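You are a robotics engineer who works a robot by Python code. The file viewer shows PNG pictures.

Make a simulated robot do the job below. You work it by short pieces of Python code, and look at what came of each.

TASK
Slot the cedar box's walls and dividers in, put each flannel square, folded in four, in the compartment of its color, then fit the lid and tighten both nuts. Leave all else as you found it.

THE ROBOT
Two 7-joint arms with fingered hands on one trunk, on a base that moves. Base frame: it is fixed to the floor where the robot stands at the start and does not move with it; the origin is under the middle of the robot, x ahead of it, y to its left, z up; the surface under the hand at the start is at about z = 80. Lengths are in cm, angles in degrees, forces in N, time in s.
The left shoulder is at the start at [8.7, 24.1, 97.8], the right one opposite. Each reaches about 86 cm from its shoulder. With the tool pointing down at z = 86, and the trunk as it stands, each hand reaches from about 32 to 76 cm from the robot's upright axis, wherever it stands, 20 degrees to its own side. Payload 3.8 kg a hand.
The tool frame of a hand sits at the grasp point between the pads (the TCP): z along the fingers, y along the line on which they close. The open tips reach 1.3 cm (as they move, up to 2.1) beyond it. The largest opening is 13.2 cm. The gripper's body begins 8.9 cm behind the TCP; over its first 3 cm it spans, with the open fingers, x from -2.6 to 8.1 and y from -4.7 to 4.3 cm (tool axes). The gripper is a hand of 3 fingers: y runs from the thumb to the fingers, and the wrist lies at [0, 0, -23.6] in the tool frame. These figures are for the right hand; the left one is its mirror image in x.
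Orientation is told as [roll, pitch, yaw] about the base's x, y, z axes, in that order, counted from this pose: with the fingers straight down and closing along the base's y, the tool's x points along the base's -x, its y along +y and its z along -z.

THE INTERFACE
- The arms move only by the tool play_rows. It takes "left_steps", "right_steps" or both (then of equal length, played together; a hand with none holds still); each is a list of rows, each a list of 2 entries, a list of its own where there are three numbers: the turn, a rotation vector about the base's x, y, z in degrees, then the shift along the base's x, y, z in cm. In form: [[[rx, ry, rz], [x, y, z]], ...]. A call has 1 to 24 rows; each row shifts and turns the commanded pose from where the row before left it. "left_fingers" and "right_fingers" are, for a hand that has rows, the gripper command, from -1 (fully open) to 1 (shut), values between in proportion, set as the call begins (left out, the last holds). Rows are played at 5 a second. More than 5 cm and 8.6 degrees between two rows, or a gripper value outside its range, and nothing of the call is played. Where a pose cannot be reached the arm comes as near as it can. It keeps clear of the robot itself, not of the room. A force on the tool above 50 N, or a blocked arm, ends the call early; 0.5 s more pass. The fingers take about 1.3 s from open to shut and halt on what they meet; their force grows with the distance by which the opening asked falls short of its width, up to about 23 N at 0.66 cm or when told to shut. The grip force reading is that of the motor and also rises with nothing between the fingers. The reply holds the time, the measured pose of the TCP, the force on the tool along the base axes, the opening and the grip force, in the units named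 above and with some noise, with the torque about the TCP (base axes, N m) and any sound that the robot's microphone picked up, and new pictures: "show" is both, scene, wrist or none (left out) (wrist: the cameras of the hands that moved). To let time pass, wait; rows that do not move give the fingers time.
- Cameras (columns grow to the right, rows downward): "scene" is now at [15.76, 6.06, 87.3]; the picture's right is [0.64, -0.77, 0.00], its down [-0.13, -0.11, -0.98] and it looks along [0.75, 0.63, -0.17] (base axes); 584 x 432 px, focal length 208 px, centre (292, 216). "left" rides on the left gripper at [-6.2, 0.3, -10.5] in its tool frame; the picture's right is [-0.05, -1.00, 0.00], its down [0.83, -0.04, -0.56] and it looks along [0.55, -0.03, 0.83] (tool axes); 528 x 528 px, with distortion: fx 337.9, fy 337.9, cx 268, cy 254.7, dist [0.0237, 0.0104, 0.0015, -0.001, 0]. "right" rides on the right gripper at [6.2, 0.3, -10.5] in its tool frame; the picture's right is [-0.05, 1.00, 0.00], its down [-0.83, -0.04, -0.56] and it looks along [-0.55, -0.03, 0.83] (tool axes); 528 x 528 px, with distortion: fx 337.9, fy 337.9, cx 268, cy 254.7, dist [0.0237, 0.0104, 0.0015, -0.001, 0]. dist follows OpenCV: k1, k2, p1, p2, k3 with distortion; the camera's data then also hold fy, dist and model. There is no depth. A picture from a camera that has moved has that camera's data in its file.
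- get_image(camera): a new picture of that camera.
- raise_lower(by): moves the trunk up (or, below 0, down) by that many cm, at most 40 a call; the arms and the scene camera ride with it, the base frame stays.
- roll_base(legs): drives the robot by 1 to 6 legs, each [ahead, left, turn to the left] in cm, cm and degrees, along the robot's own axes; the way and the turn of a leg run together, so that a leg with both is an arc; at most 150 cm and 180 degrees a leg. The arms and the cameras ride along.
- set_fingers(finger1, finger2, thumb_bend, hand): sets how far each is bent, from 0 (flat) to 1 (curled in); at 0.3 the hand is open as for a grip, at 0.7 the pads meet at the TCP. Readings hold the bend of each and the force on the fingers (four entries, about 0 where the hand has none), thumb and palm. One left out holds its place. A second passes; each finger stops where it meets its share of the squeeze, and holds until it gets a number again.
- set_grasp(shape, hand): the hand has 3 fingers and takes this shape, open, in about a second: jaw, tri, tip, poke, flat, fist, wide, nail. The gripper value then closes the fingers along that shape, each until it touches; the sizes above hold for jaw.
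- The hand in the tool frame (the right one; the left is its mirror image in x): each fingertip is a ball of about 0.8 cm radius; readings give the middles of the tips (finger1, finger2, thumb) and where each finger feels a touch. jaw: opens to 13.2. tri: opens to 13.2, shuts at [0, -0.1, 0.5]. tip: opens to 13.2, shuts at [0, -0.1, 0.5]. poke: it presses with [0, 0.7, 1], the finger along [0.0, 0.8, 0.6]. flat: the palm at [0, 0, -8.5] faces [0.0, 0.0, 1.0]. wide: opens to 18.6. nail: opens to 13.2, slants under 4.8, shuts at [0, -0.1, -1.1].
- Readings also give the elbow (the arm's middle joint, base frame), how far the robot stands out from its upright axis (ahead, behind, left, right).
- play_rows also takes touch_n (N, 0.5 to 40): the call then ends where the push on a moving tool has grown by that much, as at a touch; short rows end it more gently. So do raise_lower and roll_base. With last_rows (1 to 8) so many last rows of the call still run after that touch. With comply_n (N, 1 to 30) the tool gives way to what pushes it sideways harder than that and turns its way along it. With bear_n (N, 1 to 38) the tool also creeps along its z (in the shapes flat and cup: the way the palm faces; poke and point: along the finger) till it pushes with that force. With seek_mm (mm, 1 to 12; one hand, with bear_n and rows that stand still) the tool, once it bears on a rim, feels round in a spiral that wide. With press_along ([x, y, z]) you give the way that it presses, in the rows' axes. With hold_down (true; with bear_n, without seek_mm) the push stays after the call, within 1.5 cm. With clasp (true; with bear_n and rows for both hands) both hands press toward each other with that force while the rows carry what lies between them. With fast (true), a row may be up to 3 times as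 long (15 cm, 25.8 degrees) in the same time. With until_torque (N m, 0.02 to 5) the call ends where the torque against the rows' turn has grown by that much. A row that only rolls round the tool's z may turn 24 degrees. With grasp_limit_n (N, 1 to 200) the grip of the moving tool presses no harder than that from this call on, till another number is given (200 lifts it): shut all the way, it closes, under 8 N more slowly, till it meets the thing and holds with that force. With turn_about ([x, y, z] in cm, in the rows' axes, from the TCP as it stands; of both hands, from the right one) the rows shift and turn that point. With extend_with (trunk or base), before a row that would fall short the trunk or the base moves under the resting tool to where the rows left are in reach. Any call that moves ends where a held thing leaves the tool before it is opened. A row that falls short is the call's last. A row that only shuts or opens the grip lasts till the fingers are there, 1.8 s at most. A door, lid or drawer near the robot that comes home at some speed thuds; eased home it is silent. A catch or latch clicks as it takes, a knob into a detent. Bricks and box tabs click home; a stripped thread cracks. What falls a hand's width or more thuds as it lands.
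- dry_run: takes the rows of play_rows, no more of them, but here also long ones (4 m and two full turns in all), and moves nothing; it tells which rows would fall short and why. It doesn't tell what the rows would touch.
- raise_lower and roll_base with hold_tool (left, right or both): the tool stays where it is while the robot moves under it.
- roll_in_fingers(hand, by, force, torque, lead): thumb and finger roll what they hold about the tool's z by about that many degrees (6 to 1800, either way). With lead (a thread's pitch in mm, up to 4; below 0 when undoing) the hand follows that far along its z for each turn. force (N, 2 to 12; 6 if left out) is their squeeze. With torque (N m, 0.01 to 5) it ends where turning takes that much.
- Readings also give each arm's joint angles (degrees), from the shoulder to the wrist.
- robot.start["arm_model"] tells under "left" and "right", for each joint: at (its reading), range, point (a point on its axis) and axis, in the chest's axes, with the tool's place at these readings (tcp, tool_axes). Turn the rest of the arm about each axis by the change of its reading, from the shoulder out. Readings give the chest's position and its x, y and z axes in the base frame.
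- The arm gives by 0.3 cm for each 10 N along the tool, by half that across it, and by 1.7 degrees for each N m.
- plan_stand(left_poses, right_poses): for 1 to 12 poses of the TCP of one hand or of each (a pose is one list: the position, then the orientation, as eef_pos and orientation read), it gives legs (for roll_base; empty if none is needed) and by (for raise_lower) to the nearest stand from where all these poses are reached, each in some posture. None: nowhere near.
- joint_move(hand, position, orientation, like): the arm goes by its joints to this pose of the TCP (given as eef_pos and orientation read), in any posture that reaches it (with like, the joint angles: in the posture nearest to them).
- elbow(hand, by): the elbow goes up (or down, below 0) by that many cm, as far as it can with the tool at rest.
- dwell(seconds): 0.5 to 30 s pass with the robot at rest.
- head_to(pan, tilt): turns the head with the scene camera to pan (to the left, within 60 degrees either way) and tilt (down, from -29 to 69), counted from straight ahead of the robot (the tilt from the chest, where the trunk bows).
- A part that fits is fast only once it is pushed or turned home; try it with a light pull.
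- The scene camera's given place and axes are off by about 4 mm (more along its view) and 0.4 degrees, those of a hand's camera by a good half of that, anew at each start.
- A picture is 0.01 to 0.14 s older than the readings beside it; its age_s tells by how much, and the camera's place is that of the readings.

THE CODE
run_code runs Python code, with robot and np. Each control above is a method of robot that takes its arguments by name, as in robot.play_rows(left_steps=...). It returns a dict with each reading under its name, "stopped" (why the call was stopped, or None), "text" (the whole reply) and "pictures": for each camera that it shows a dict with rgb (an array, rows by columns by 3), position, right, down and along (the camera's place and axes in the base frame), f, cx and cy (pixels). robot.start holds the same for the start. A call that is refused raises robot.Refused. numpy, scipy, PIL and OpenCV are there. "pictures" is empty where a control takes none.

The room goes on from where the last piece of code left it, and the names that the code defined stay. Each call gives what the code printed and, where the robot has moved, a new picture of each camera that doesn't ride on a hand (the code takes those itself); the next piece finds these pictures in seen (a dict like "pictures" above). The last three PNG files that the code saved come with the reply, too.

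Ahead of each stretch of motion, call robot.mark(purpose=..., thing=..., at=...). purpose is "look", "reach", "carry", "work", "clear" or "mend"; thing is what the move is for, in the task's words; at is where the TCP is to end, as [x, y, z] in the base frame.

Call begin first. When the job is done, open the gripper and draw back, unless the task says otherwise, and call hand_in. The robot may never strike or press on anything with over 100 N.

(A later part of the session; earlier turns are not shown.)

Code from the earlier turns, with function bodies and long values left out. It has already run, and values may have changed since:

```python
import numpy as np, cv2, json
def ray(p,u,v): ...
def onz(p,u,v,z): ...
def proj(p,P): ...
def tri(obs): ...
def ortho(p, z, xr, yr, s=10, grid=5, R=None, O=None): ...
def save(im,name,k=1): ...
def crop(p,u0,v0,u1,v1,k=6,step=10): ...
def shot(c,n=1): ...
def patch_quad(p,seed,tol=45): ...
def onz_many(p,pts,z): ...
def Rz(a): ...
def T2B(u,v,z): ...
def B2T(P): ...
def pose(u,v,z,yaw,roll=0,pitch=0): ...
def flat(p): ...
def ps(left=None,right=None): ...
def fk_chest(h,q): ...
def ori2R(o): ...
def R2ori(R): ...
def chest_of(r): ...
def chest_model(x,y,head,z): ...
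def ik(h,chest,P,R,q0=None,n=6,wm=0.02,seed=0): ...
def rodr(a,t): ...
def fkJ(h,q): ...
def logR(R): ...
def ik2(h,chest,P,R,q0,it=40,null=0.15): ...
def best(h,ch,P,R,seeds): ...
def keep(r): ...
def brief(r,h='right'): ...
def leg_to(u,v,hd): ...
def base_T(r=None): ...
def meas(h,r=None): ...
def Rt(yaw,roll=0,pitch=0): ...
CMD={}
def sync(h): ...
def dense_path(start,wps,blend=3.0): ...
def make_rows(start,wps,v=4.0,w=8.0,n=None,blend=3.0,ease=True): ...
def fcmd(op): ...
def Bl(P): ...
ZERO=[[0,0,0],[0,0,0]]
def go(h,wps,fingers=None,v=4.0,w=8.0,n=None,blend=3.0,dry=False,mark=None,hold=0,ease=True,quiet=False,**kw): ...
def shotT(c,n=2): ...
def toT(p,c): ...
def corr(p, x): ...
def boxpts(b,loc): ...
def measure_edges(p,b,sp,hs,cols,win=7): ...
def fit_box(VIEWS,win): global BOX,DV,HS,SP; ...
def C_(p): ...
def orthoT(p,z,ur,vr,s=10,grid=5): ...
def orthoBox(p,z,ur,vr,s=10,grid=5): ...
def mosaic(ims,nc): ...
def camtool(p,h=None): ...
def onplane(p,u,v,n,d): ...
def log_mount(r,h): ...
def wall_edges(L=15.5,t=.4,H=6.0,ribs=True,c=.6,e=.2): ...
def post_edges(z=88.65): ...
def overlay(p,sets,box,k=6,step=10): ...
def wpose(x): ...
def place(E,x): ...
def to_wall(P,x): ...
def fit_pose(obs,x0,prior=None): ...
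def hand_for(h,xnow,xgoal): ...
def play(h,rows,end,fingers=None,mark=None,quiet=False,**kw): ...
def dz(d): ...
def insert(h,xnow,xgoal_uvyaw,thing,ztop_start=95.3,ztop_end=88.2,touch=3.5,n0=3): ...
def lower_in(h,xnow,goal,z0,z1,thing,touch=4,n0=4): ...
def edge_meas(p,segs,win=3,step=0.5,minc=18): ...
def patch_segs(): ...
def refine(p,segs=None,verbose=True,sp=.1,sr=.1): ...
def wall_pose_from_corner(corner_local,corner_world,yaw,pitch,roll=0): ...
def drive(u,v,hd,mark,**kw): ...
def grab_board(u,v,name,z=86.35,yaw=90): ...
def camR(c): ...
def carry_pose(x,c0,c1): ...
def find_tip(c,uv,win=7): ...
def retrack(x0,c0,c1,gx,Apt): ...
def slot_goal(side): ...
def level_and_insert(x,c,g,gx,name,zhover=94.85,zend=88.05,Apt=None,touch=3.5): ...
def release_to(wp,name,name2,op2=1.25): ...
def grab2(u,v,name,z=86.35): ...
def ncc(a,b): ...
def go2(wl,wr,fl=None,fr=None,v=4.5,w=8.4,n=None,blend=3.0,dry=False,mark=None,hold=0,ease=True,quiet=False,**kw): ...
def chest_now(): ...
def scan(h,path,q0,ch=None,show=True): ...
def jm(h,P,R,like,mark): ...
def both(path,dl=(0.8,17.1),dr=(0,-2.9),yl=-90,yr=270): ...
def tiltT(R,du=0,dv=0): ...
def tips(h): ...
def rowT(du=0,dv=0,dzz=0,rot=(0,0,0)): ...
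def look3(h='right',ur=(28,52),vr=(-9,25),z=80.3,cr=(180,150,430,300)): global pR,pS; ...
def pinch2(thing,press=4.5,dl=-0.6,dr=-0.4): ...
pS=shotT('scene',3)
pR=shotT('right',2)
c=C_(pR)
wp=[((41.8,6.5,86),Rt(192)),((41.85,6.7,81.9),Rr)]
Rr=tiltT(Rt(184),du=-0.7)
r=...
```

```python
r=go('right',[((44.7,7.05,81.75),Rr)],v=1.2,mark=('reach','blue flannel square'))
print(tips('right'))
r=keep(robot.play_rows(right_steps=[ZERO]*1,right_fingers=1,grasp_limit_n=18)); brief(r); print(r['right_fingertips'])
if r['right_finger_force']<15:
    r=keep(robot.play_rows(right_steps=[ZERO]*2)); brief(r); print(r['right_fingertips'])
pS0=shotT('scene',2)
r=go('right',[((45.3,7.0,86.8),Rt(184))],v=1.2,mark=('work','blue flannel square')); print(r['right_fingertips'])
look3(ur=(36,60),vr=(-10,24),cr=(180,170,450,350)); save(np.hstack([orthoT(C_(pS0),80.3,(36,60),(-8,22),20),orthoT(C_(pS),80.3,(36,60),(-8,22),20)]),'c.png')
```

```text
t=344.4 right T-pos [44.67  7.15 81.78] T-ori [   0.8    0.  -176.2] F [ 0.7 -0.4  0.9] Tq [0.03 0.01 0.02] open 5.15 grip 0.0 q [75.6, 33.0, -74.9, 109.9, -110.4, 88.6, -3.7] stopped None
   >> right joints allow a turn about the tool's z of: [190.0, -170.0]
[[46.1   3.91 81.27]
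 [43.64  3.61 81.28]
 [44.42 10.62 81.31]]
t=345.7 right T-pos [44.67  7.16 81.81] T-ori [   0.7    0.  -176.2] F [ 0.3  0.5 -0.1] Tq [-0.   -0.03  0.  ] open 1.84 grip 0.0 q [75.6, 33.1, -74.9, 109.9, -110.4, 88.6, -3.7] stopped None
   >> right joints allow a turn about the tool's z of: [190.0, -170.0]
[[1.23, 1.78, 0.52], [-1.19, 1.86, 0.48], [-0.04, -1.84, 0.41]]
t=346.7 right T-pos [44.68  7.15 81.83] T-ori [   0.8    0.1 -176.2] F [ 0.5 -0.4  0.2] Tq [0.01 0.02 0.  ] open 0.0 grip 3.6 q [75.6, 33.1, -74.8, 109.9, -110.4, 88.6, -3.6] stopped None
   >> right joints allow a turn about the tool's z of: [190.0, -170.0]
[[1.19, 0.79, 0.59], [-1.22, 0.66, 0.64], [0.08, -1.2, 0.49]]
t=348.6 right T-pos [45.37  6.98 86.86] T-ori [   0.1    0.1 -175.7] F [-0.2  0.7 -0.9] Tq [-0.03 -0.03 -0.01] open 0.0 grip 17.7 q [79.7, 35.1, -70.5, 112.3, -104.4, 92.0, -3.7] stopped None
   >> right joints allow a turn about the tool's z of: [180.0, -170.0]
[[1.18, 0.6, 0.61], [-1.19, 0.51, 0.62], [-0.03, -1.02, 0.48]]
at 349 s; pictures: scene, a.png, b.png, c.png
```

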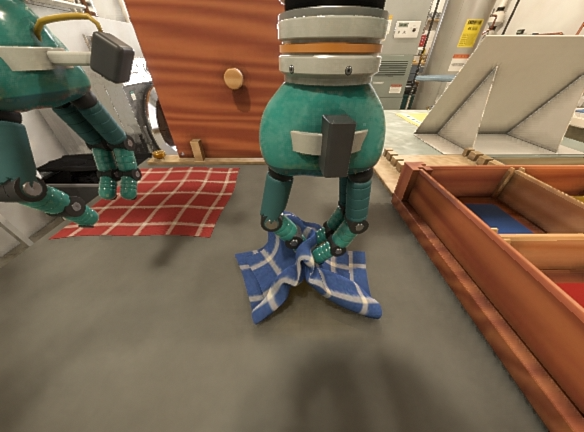

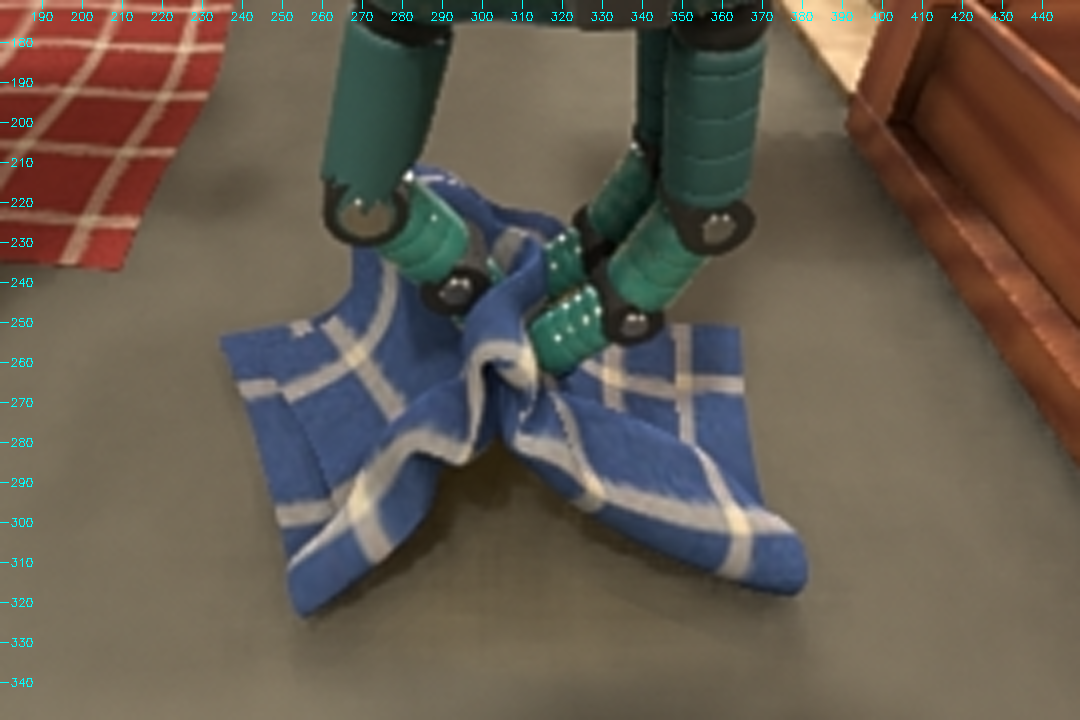

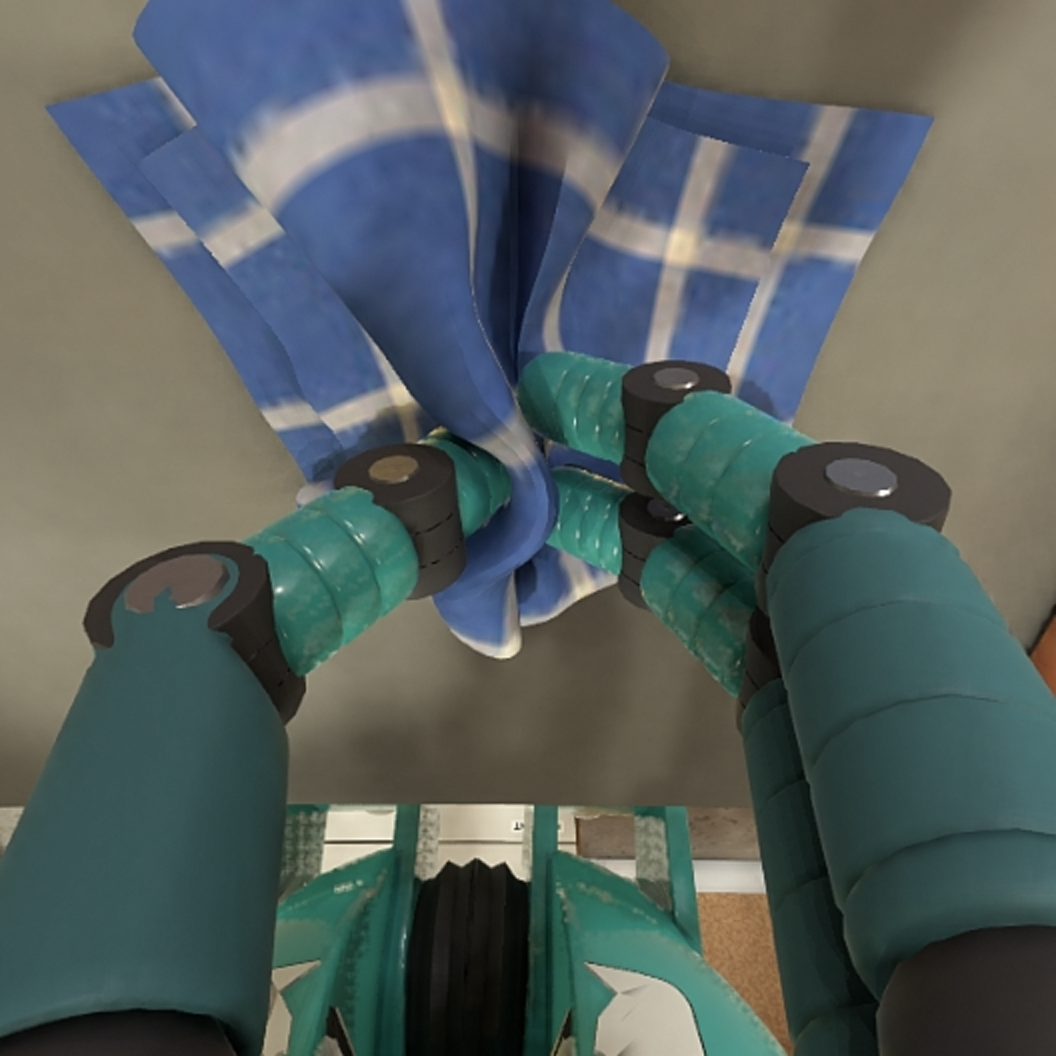

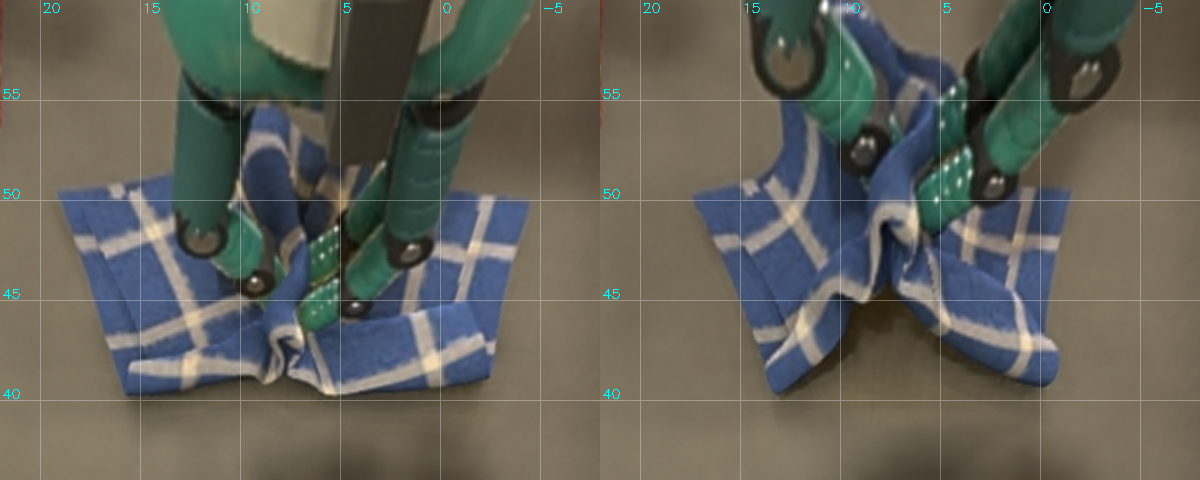

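```python
r=go('right',[((46.0,7.0,92.0),Rt(184)),((46,3,99),Rt(172))],v=1.8,mark=('carry','blue flannel square'),hold=1)
pS=shotT('scene',3); pR=shotT('right',2)
save(crop(pS,260,40,440,280,4),'a.png'); save(pR['rgb'],'b.png',1.5)
```

```text
t=350.8 right T-pos [45.98  3.01 98.97] T-ori [  0.2   0.1 172. ] F [ 0.  -0.2  0.2] Tq [-0.01 -0.05  0.03] open 0.0 grip 17.5 q [90.6, 45.7, -62.3, 116.9, -87.0, 97.7, 6.9] stopped None
   >> right joints allow a turn about the tool's z of: [160.0, -180.0]
at 351 s; pictures: scene, a.png, b.png
```

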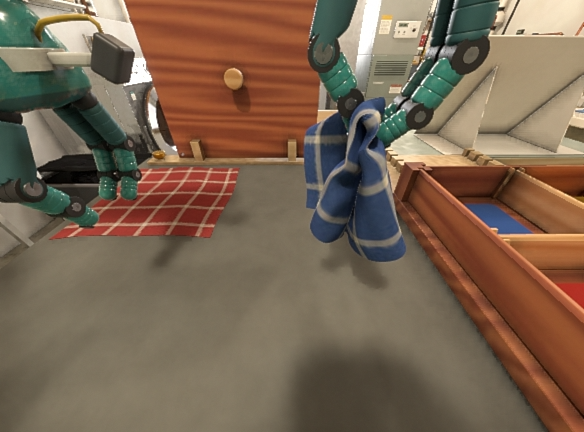

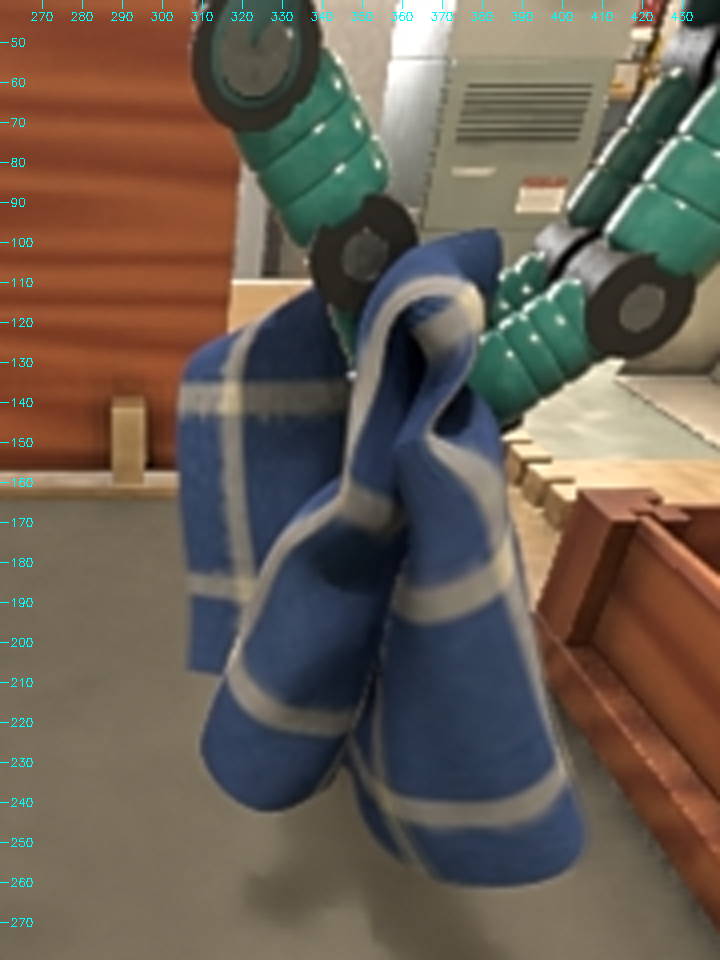

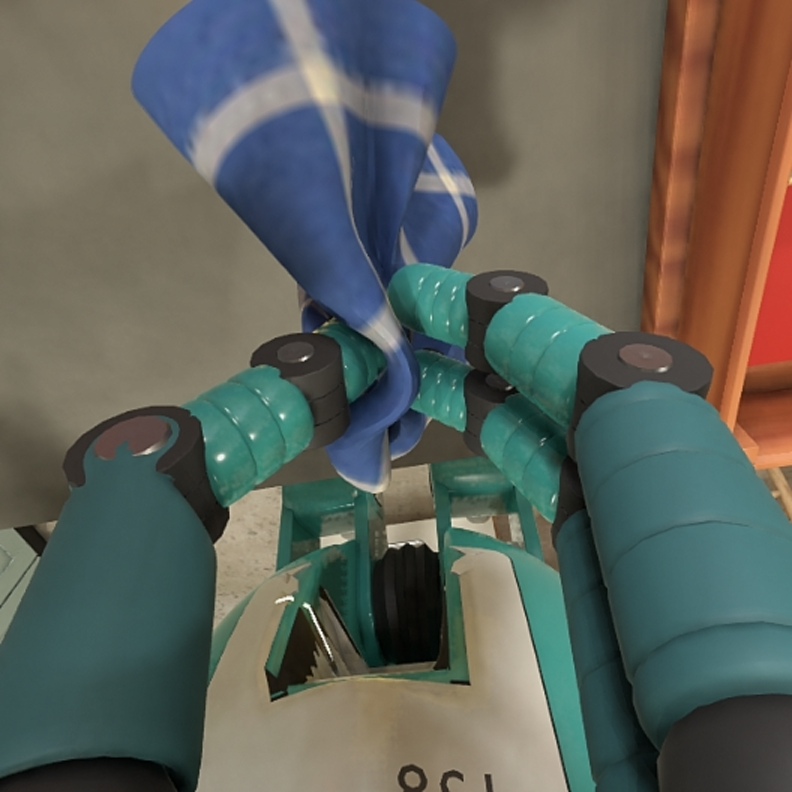

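```python
w1=[((43.5,-7,102),Rt(140)),((39.0,-17.6,101.3),Rt(100))]
w2=[((41,-17.6,97.5),Rt(98)),((45.3,-17.6,94.8),Rt(98)),((50.3,-17.6,91.0),Rt(98))]
d=go('right',w1+w2,v=3.0,blend=2.5,dry=True)
if 'every row is in reach' in d['text']:
    robot.mark(purpose='look',thing='blue compartment',at=Bl(CMD['right'][0]))
    r=keep(robot.head_to(pan=-45,tilt=32))
    r=go('right',w1,v=3.2,blend=4,mark=('carry','blue flannel square'))
    pS0=shotT('scene',2)
    if not r['stopped']:
        r=go('right',w2,v=2.0,blend=2.5,mark=('carry','blue flannel square'))
    pS=shotT('scene',3); pR=shotT('right',2)
    save(pR['rgb'],'b.png',2)
    x,y=[int(k) for k in np.ravel(proj(C_(pS),np.array([48,-20,90.])))[:2]]
    save(crop(pS,x-80,y-55,x+80,y+55,6),'c.png')
    x,y=[int(k) for k in np.ravel(proj(C_(pS0),np.array([39,-19,95.])))[:2]]
    save(crop(pS0,x-80,max(0,y-70),x+80,y+80,5),'a.png')
```

```text
16 rows
every row is in reach
right fingertips at the last pose, as now bent (base frame): [[53.2, 3.3, 90.5], [51.9, 5.3, 90.5], [53.9, 5.2, 90.6]]
t=356.1 right T-pos [ 38.95 -17.62 101.29] T-ori [  0.1   0.3 100. ] F [ 0.8 -0.4 -0.1] Tq [0.04 0.01 0.03] open 0.0 grip 18.2 q [76.7, 91.9, -51.5, 138.6, -75.1, 89.9, 55.7] stopped None
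   >> right joints allow a turn about the tool's z of: [110.0, -230.0]
t=358.5 right T-pos [ 50.18 -17.53  90.99] T-ori [ 0.   0.1 98.2] F [-0.4  0.2  0.5] Tq [0.01 0.   0.  ] open 0.0 grip 18.1 q [71.5, 74.8, -61.8, 115.7, -92.8, 85.3, 47.4] stopped None
   >> right joints allow a turn about the tool's z of: [120.0, -220.0]
at 359 s; pictures: scene, b.png, c.png, a.png
```

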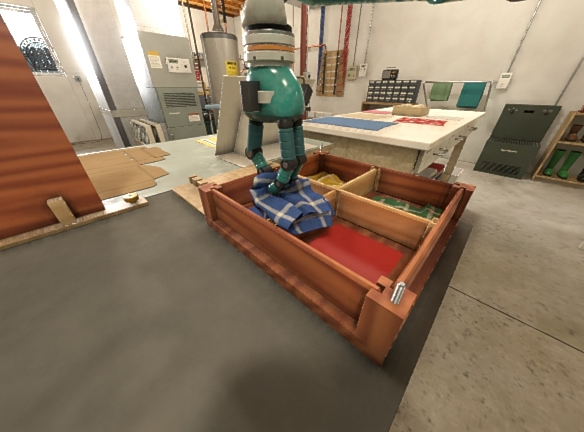

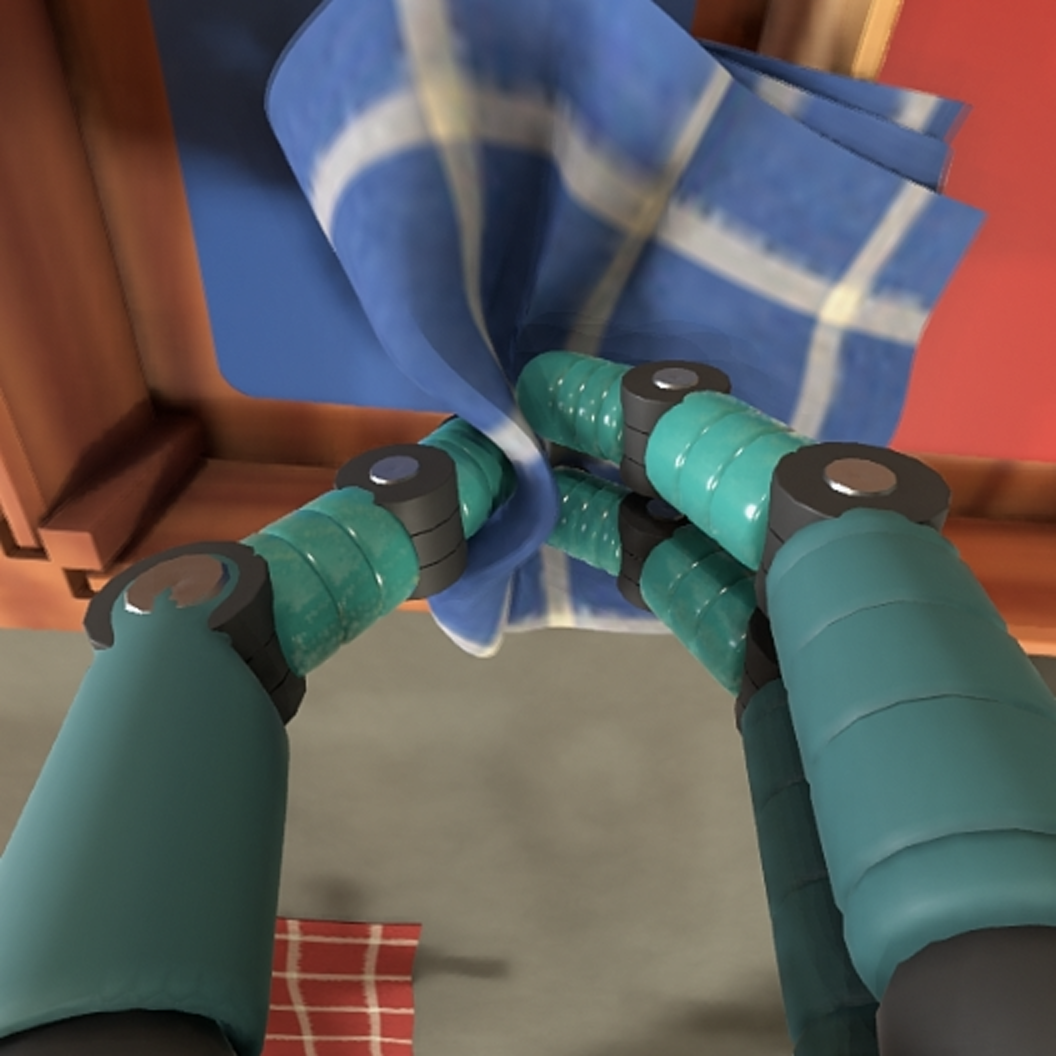

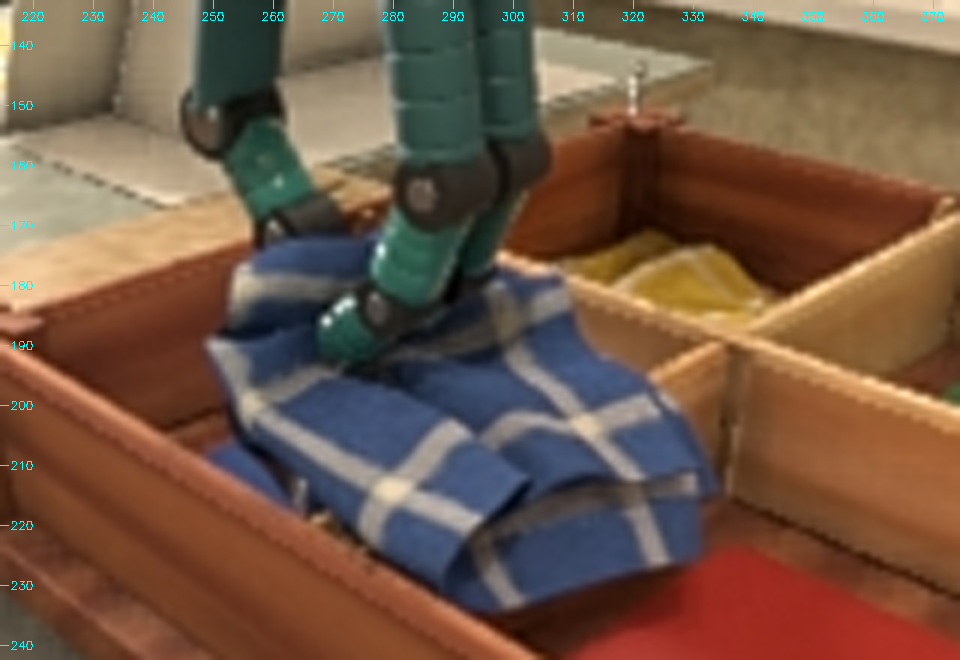

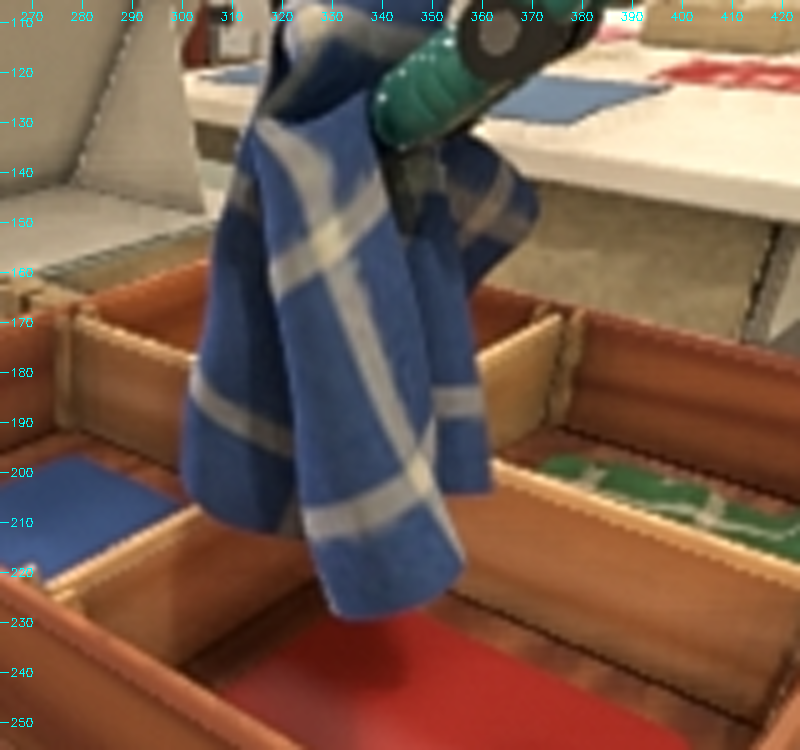

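```python
c=C_(pR); cs=C_(pS)
for nm,a,b in [('top far corner',(985,213),(324,197)),('top x1',(838,303),(312,203)),('top x2',(650,205),(298,184)),('low corner',(968,103),(334,215))]:
    P,e=tri([(c,a[0]/2,a[1]/2),(cs,*b)]); print(nm,np.round(P,1),e)
for px in [(985,213),(968,103),(660,632),(500,630),(268,105),(480,652)]:
    print(px,np.round(onz(c,px[0]/2,px[1]/2,88.3),1),np.round(onz(c,px[0]/2,px[1]/2,90),1))
for px in [(297,234),(331,226),(289,230)]:
    print(px,np.round(onz(cs,*px,86.5),1),np.round(onz(cs,*px,88),1))
```

```text
top far corner [ 43.5 -21.9  89.5] [array([-7.1,  3.6]), array([ 1.2, -0.4])]
top x1 [ 44.7 -20.2  88.5] [array([ 0.7, -0.4]), array([-0.2,  0. ])]
top x2 [ 48.9 -21.7  90. ] [array([-3. ,  2.3]), array([ 0.6, -0. ])]
low corner [ 42.4 -23.5  85.9] [array([-1.3,  0.8]), array([ 0.2, -0.1])]
(985, 213) [ 42.6 -21.9  88.3] [ 43.6 -22.1  90. ]
(968, 103) [ 43.6 -23.5  88.3] [ 44.6 -23.5  90. ]
(660, 632) [ 46.4 -11.2  88.3] [ 46.9 -12.8  90. ]
(500, 630) [ 50.6 -10.9  88.3] [ 50.6 -12.6  90. ]
(268, 105) [ 55.1 -22.5  88.3] [ 54.6 -22.6  90. ]
(480, 652) [ 51.1 -10.1  88.3] [ 51.  -11.8  90. ]
(297, 234) [ 42.7 -14.7  86.5] [ 41.3 -13.2  88. ]
(331, 226) [ 40.4 -19.7  86.5] [ 39.3 -17.8  88. ]
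(289, 230) [ 44.2 -14.6  86.5] [ 42.7 -13.1  88. ]
at 359 s; pictures: none, as the robot has not moved
```

```python
r=go('right',[((53.5,-18.6,90.0),Rt(104)),((55.9,-18.9,88.3),Rt(106)),((56.3,-18.9,86.6),Rt(106))],v=1.2,w=5,blend=1.5,mark=('carry','blue flannel square'),touch_n=4,hold=1)
pS=shotT('scene',3); pR=shotT('right',2)
save(pR['rgb'],'b.png',2); save(crop(pS,200,135,360,245,6),'c.png'); save(orthoT(C_(pR),83.3,(43,64),(-30,-9),30),'a.png')
```

```text
t=362.7 right T-pos [ 56.17 -18.97  86.79] T-ori [  0.2   0.1 106.1] F [-0.5  0.  -0.2] Tq [-0.01 -0.02  0.03] open 0.0 grip 18.3 q [70.7, 67.1, -64.3, 99.4, -96.5, 82.9, 30.0] stopped None
   >> right joints allow a turn about the tool's z of: [140.0, -200.0]
at 363 s; pictures: scene, b.png, c.png, a.png
```

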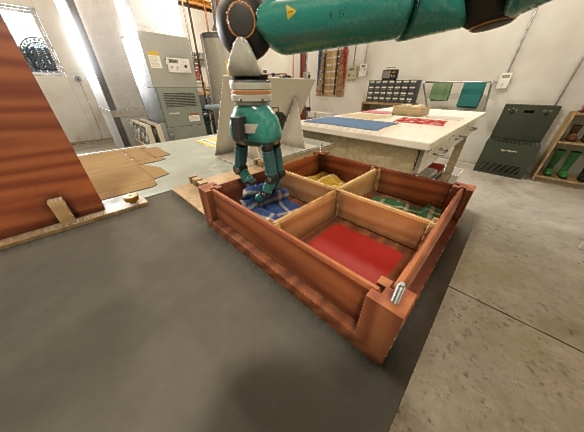

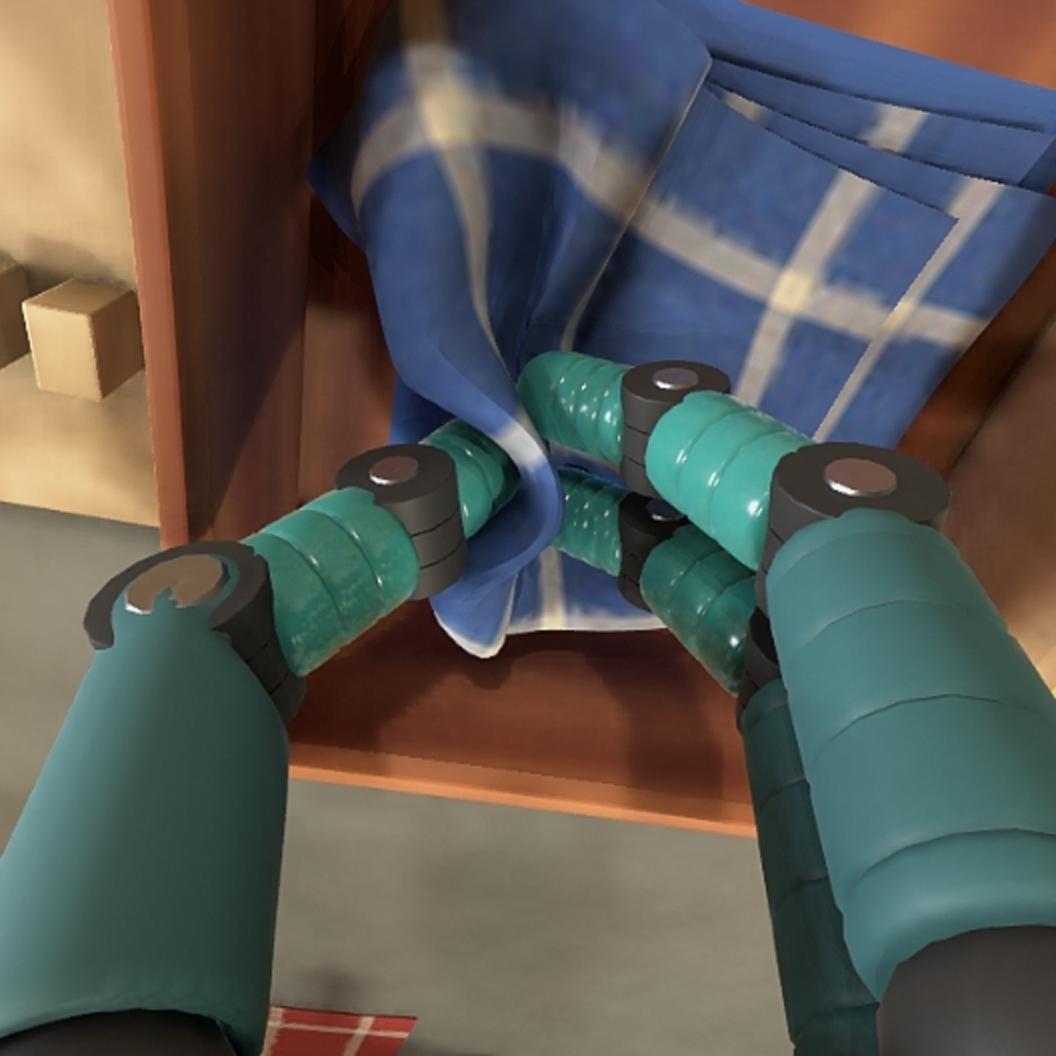

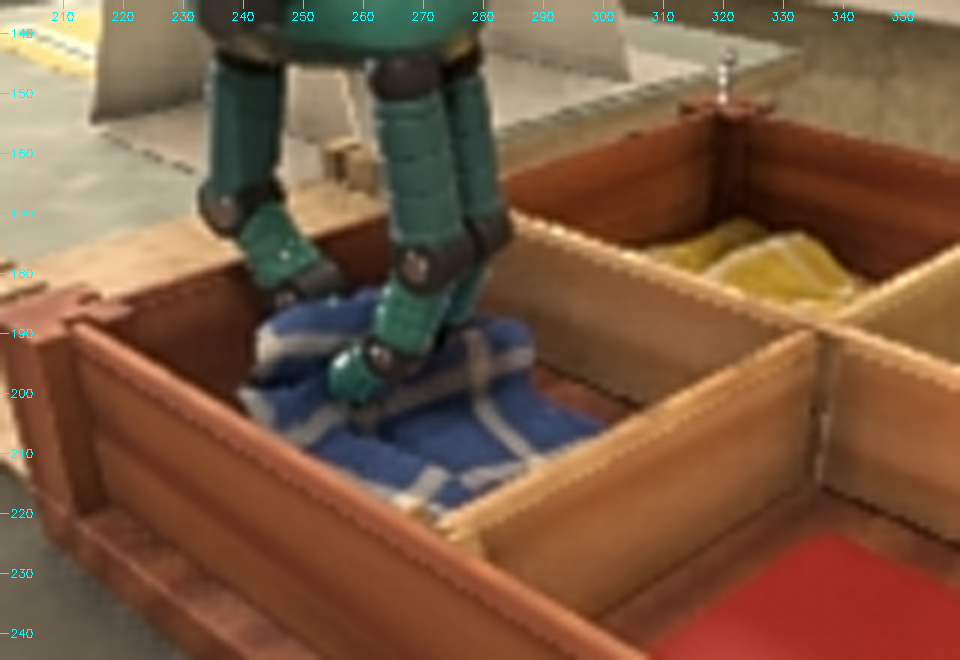

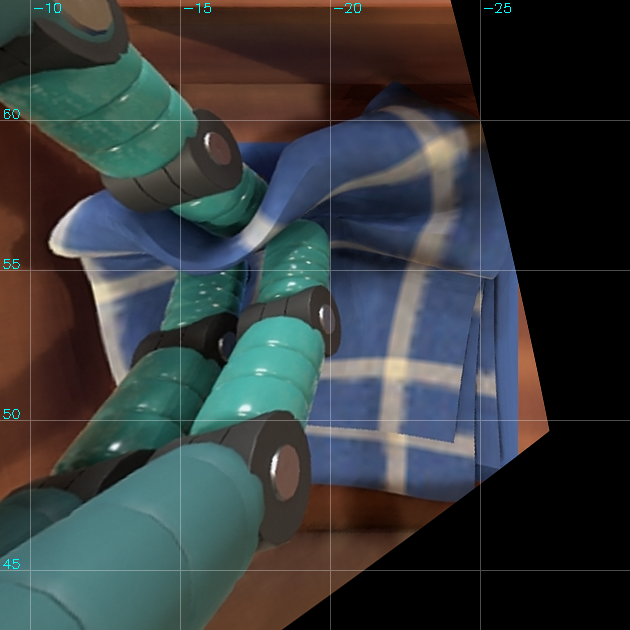

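```python
r=go('right',[((55.7,-19.5,85.7),Rt(105))],v=0.8,mark=('carry','blue flannel square'),quiet=True)
robot.mark(purpose='clear',thing='blue flannel square',at=Bl((54,-21,98)))
r=keep(robot.play_rows(right_steps=[ZERO]*2,right_fingers=fcmd(2.6),grasp_limit_n=200)); brief(r)
r=go('right',[((56.0,-19.5,87.2),Rt(105)),((57.3,-19.3,88.9),Rt(105)),((57.8,-19.3,92),Rt(108)),((54.5,-21.5,98),Rt(125))],v=1.5,blend=1.5)
pS=shotT('scene',3); pR=shotT('right',2)
save(pR['rgb'],'b.png',2); save(crop(pS,200,135,360,245,6),'c.png'); save(orthoT(C_(pR),83.3,(43,64),(-30,-9),35),'a.png')
```

```text
t=364.6 right T-pos [ 55.75 -19.47  85.87] T-ori [  0.1   0.2 105.1] F [-0.7  0.3  0.1] Tq [-0.01 -0.    0.02] open 2.59 grip 0.0 q [69.4, 67.9, -64.4, 100.0, -97.1, 81.8, 30.7] stopped None
   >> right joints allow a turn about the tool's z of: [140.0, -200.0]
t=367.3 right T-pos [ 54.57 -21.47  98.14] T-ori [  0.1   0.4 125. ] F [-0.3  0.3  0. ] Tq [-0.02 -0.   -0.03] open 2.59 grip 0.0 q [78.7, 76.7, -59.3, 104.4, -85.9, 92.5, 9.8] stopped None
   >> right joints allow a turn about the tool's z of: [160.0, -180.0]
at 367 s; pictures: scene, b.png, c.png, a.png
```

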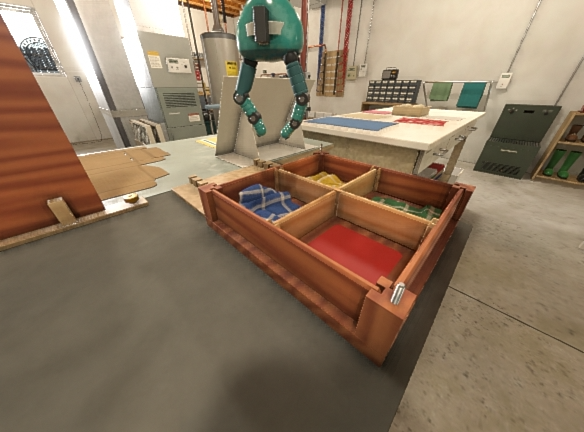

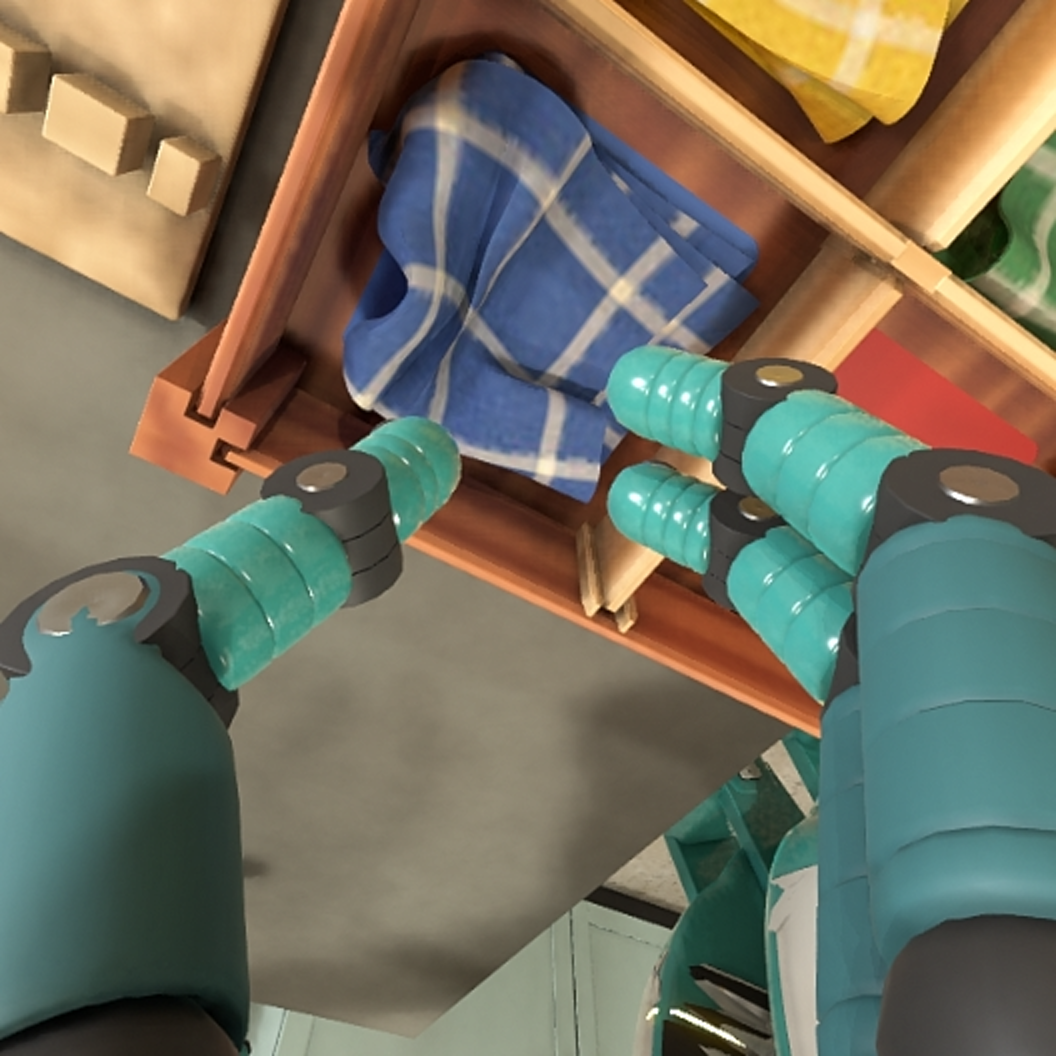

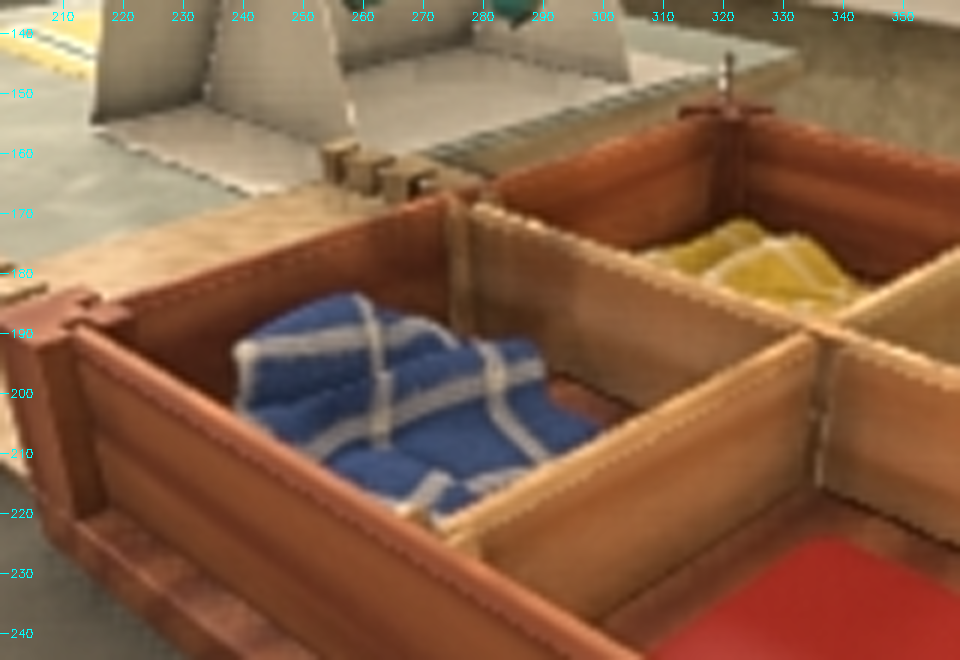

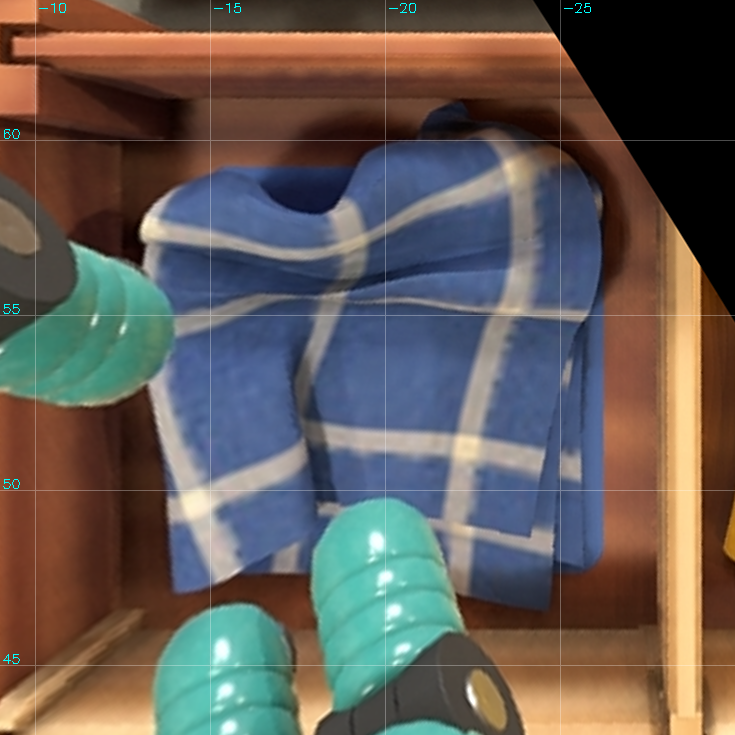

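```python
c=C_(pR); cs=C_(pS)
for nm,a,b in [('crease near end',(358,395),(240,193)),('crease x stripe',(440,283),(261.5,190.5)),('stripe5 x',(467,318),(263,204)),('stripe5 far',(548,190),(282,197.5))]:
    P,e=tri([(c,a[0]/2,a[1]/2),(cs,*b)]); print(nm,np.round(P,1),e)
```

```text
crease near end [ 57.7 -15.6  87.5] [array([-0.1,  0.1]), array([0., 0.])]
crease x stripe [ 57.1 -20.   86.7] [array([-0.5,  0.2]), array([0.2, 0. ])]
stripe5 x [ 55.6 -18.9  84.7] [array([ 0.6, -0.2]), array([-0.2, -0. ])]
stripe5 far [ 55.4 -23.8  84.4] [array([-0.1,  0. ]), array([ 0., -0.])]
at 367 s; pictures: none, as the robot has not moved
```

```python
wp=[((53.6,-19.6,91),Rt(165)),((53.9,-19.3,87.0),Rt(180)),((56.5,-19.3,86.5),Rt(180)),((58.6,-19.3,85.2),Rt(180))]
r=go('right',wp[:2],v=2.2,blend=2,fingers=fcmd(3.5),mark=('work','blue flannel square'),quiet=True)
r=go('right',wp[2:],v=0.9,blend=1.5,touch_n=3,mark=('work','blue flannel square'))
pR0=shotT('right',2)
r=go('right',[((58.4,-19.3,87.5),Rt(180)),((54,-19.5,90),Rt(180))],v=1.6,blend=1.5,mark=('work','blue flannel square'))
pS=shotT('scene',3); pR=shotT('right',2)
save(np.hstack([pR0['rgb'],pR['rgb']]),'b.png',1.4); save(crop(pS,200,135,360,245,6),'c.png'); save(orthoT(C_(pR),83.3,(43,64),(-30,-9),35),'a.png')
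```

```text
t=372.0 right T-pos [ 58.62 -19.43  85.39] T-ori [  0.1   0.1 179.9] F [-0.4 -0.7  0.3] Tq [-0.01  0.02 -0.03] open 3.41 grip 0.1 q [70.9, 63.7, -64.9, 92.3, -97.4, 81.9, -47.7] stopped None
   >> right joints allow a turn about the tool's z of: [220.0, -120.0]
t=373.9 right T-pos [ 54.04 -19.58  90.19] T-ori [  0.1   0.1 179.9] F [-0.7  0.3  0.4] Tq [ 0.01 -0.04 -0.01] open 3.41 grip 0.1 q [72.1, 72.3, -63.4, 105.9, -93.2, 84.3, -41.7] stopped None
   >> right joints allow a turn about the tool's z of: [210.0, -130.0]
at 374 s; pictures: scene, b.png, c.png, a.png
```

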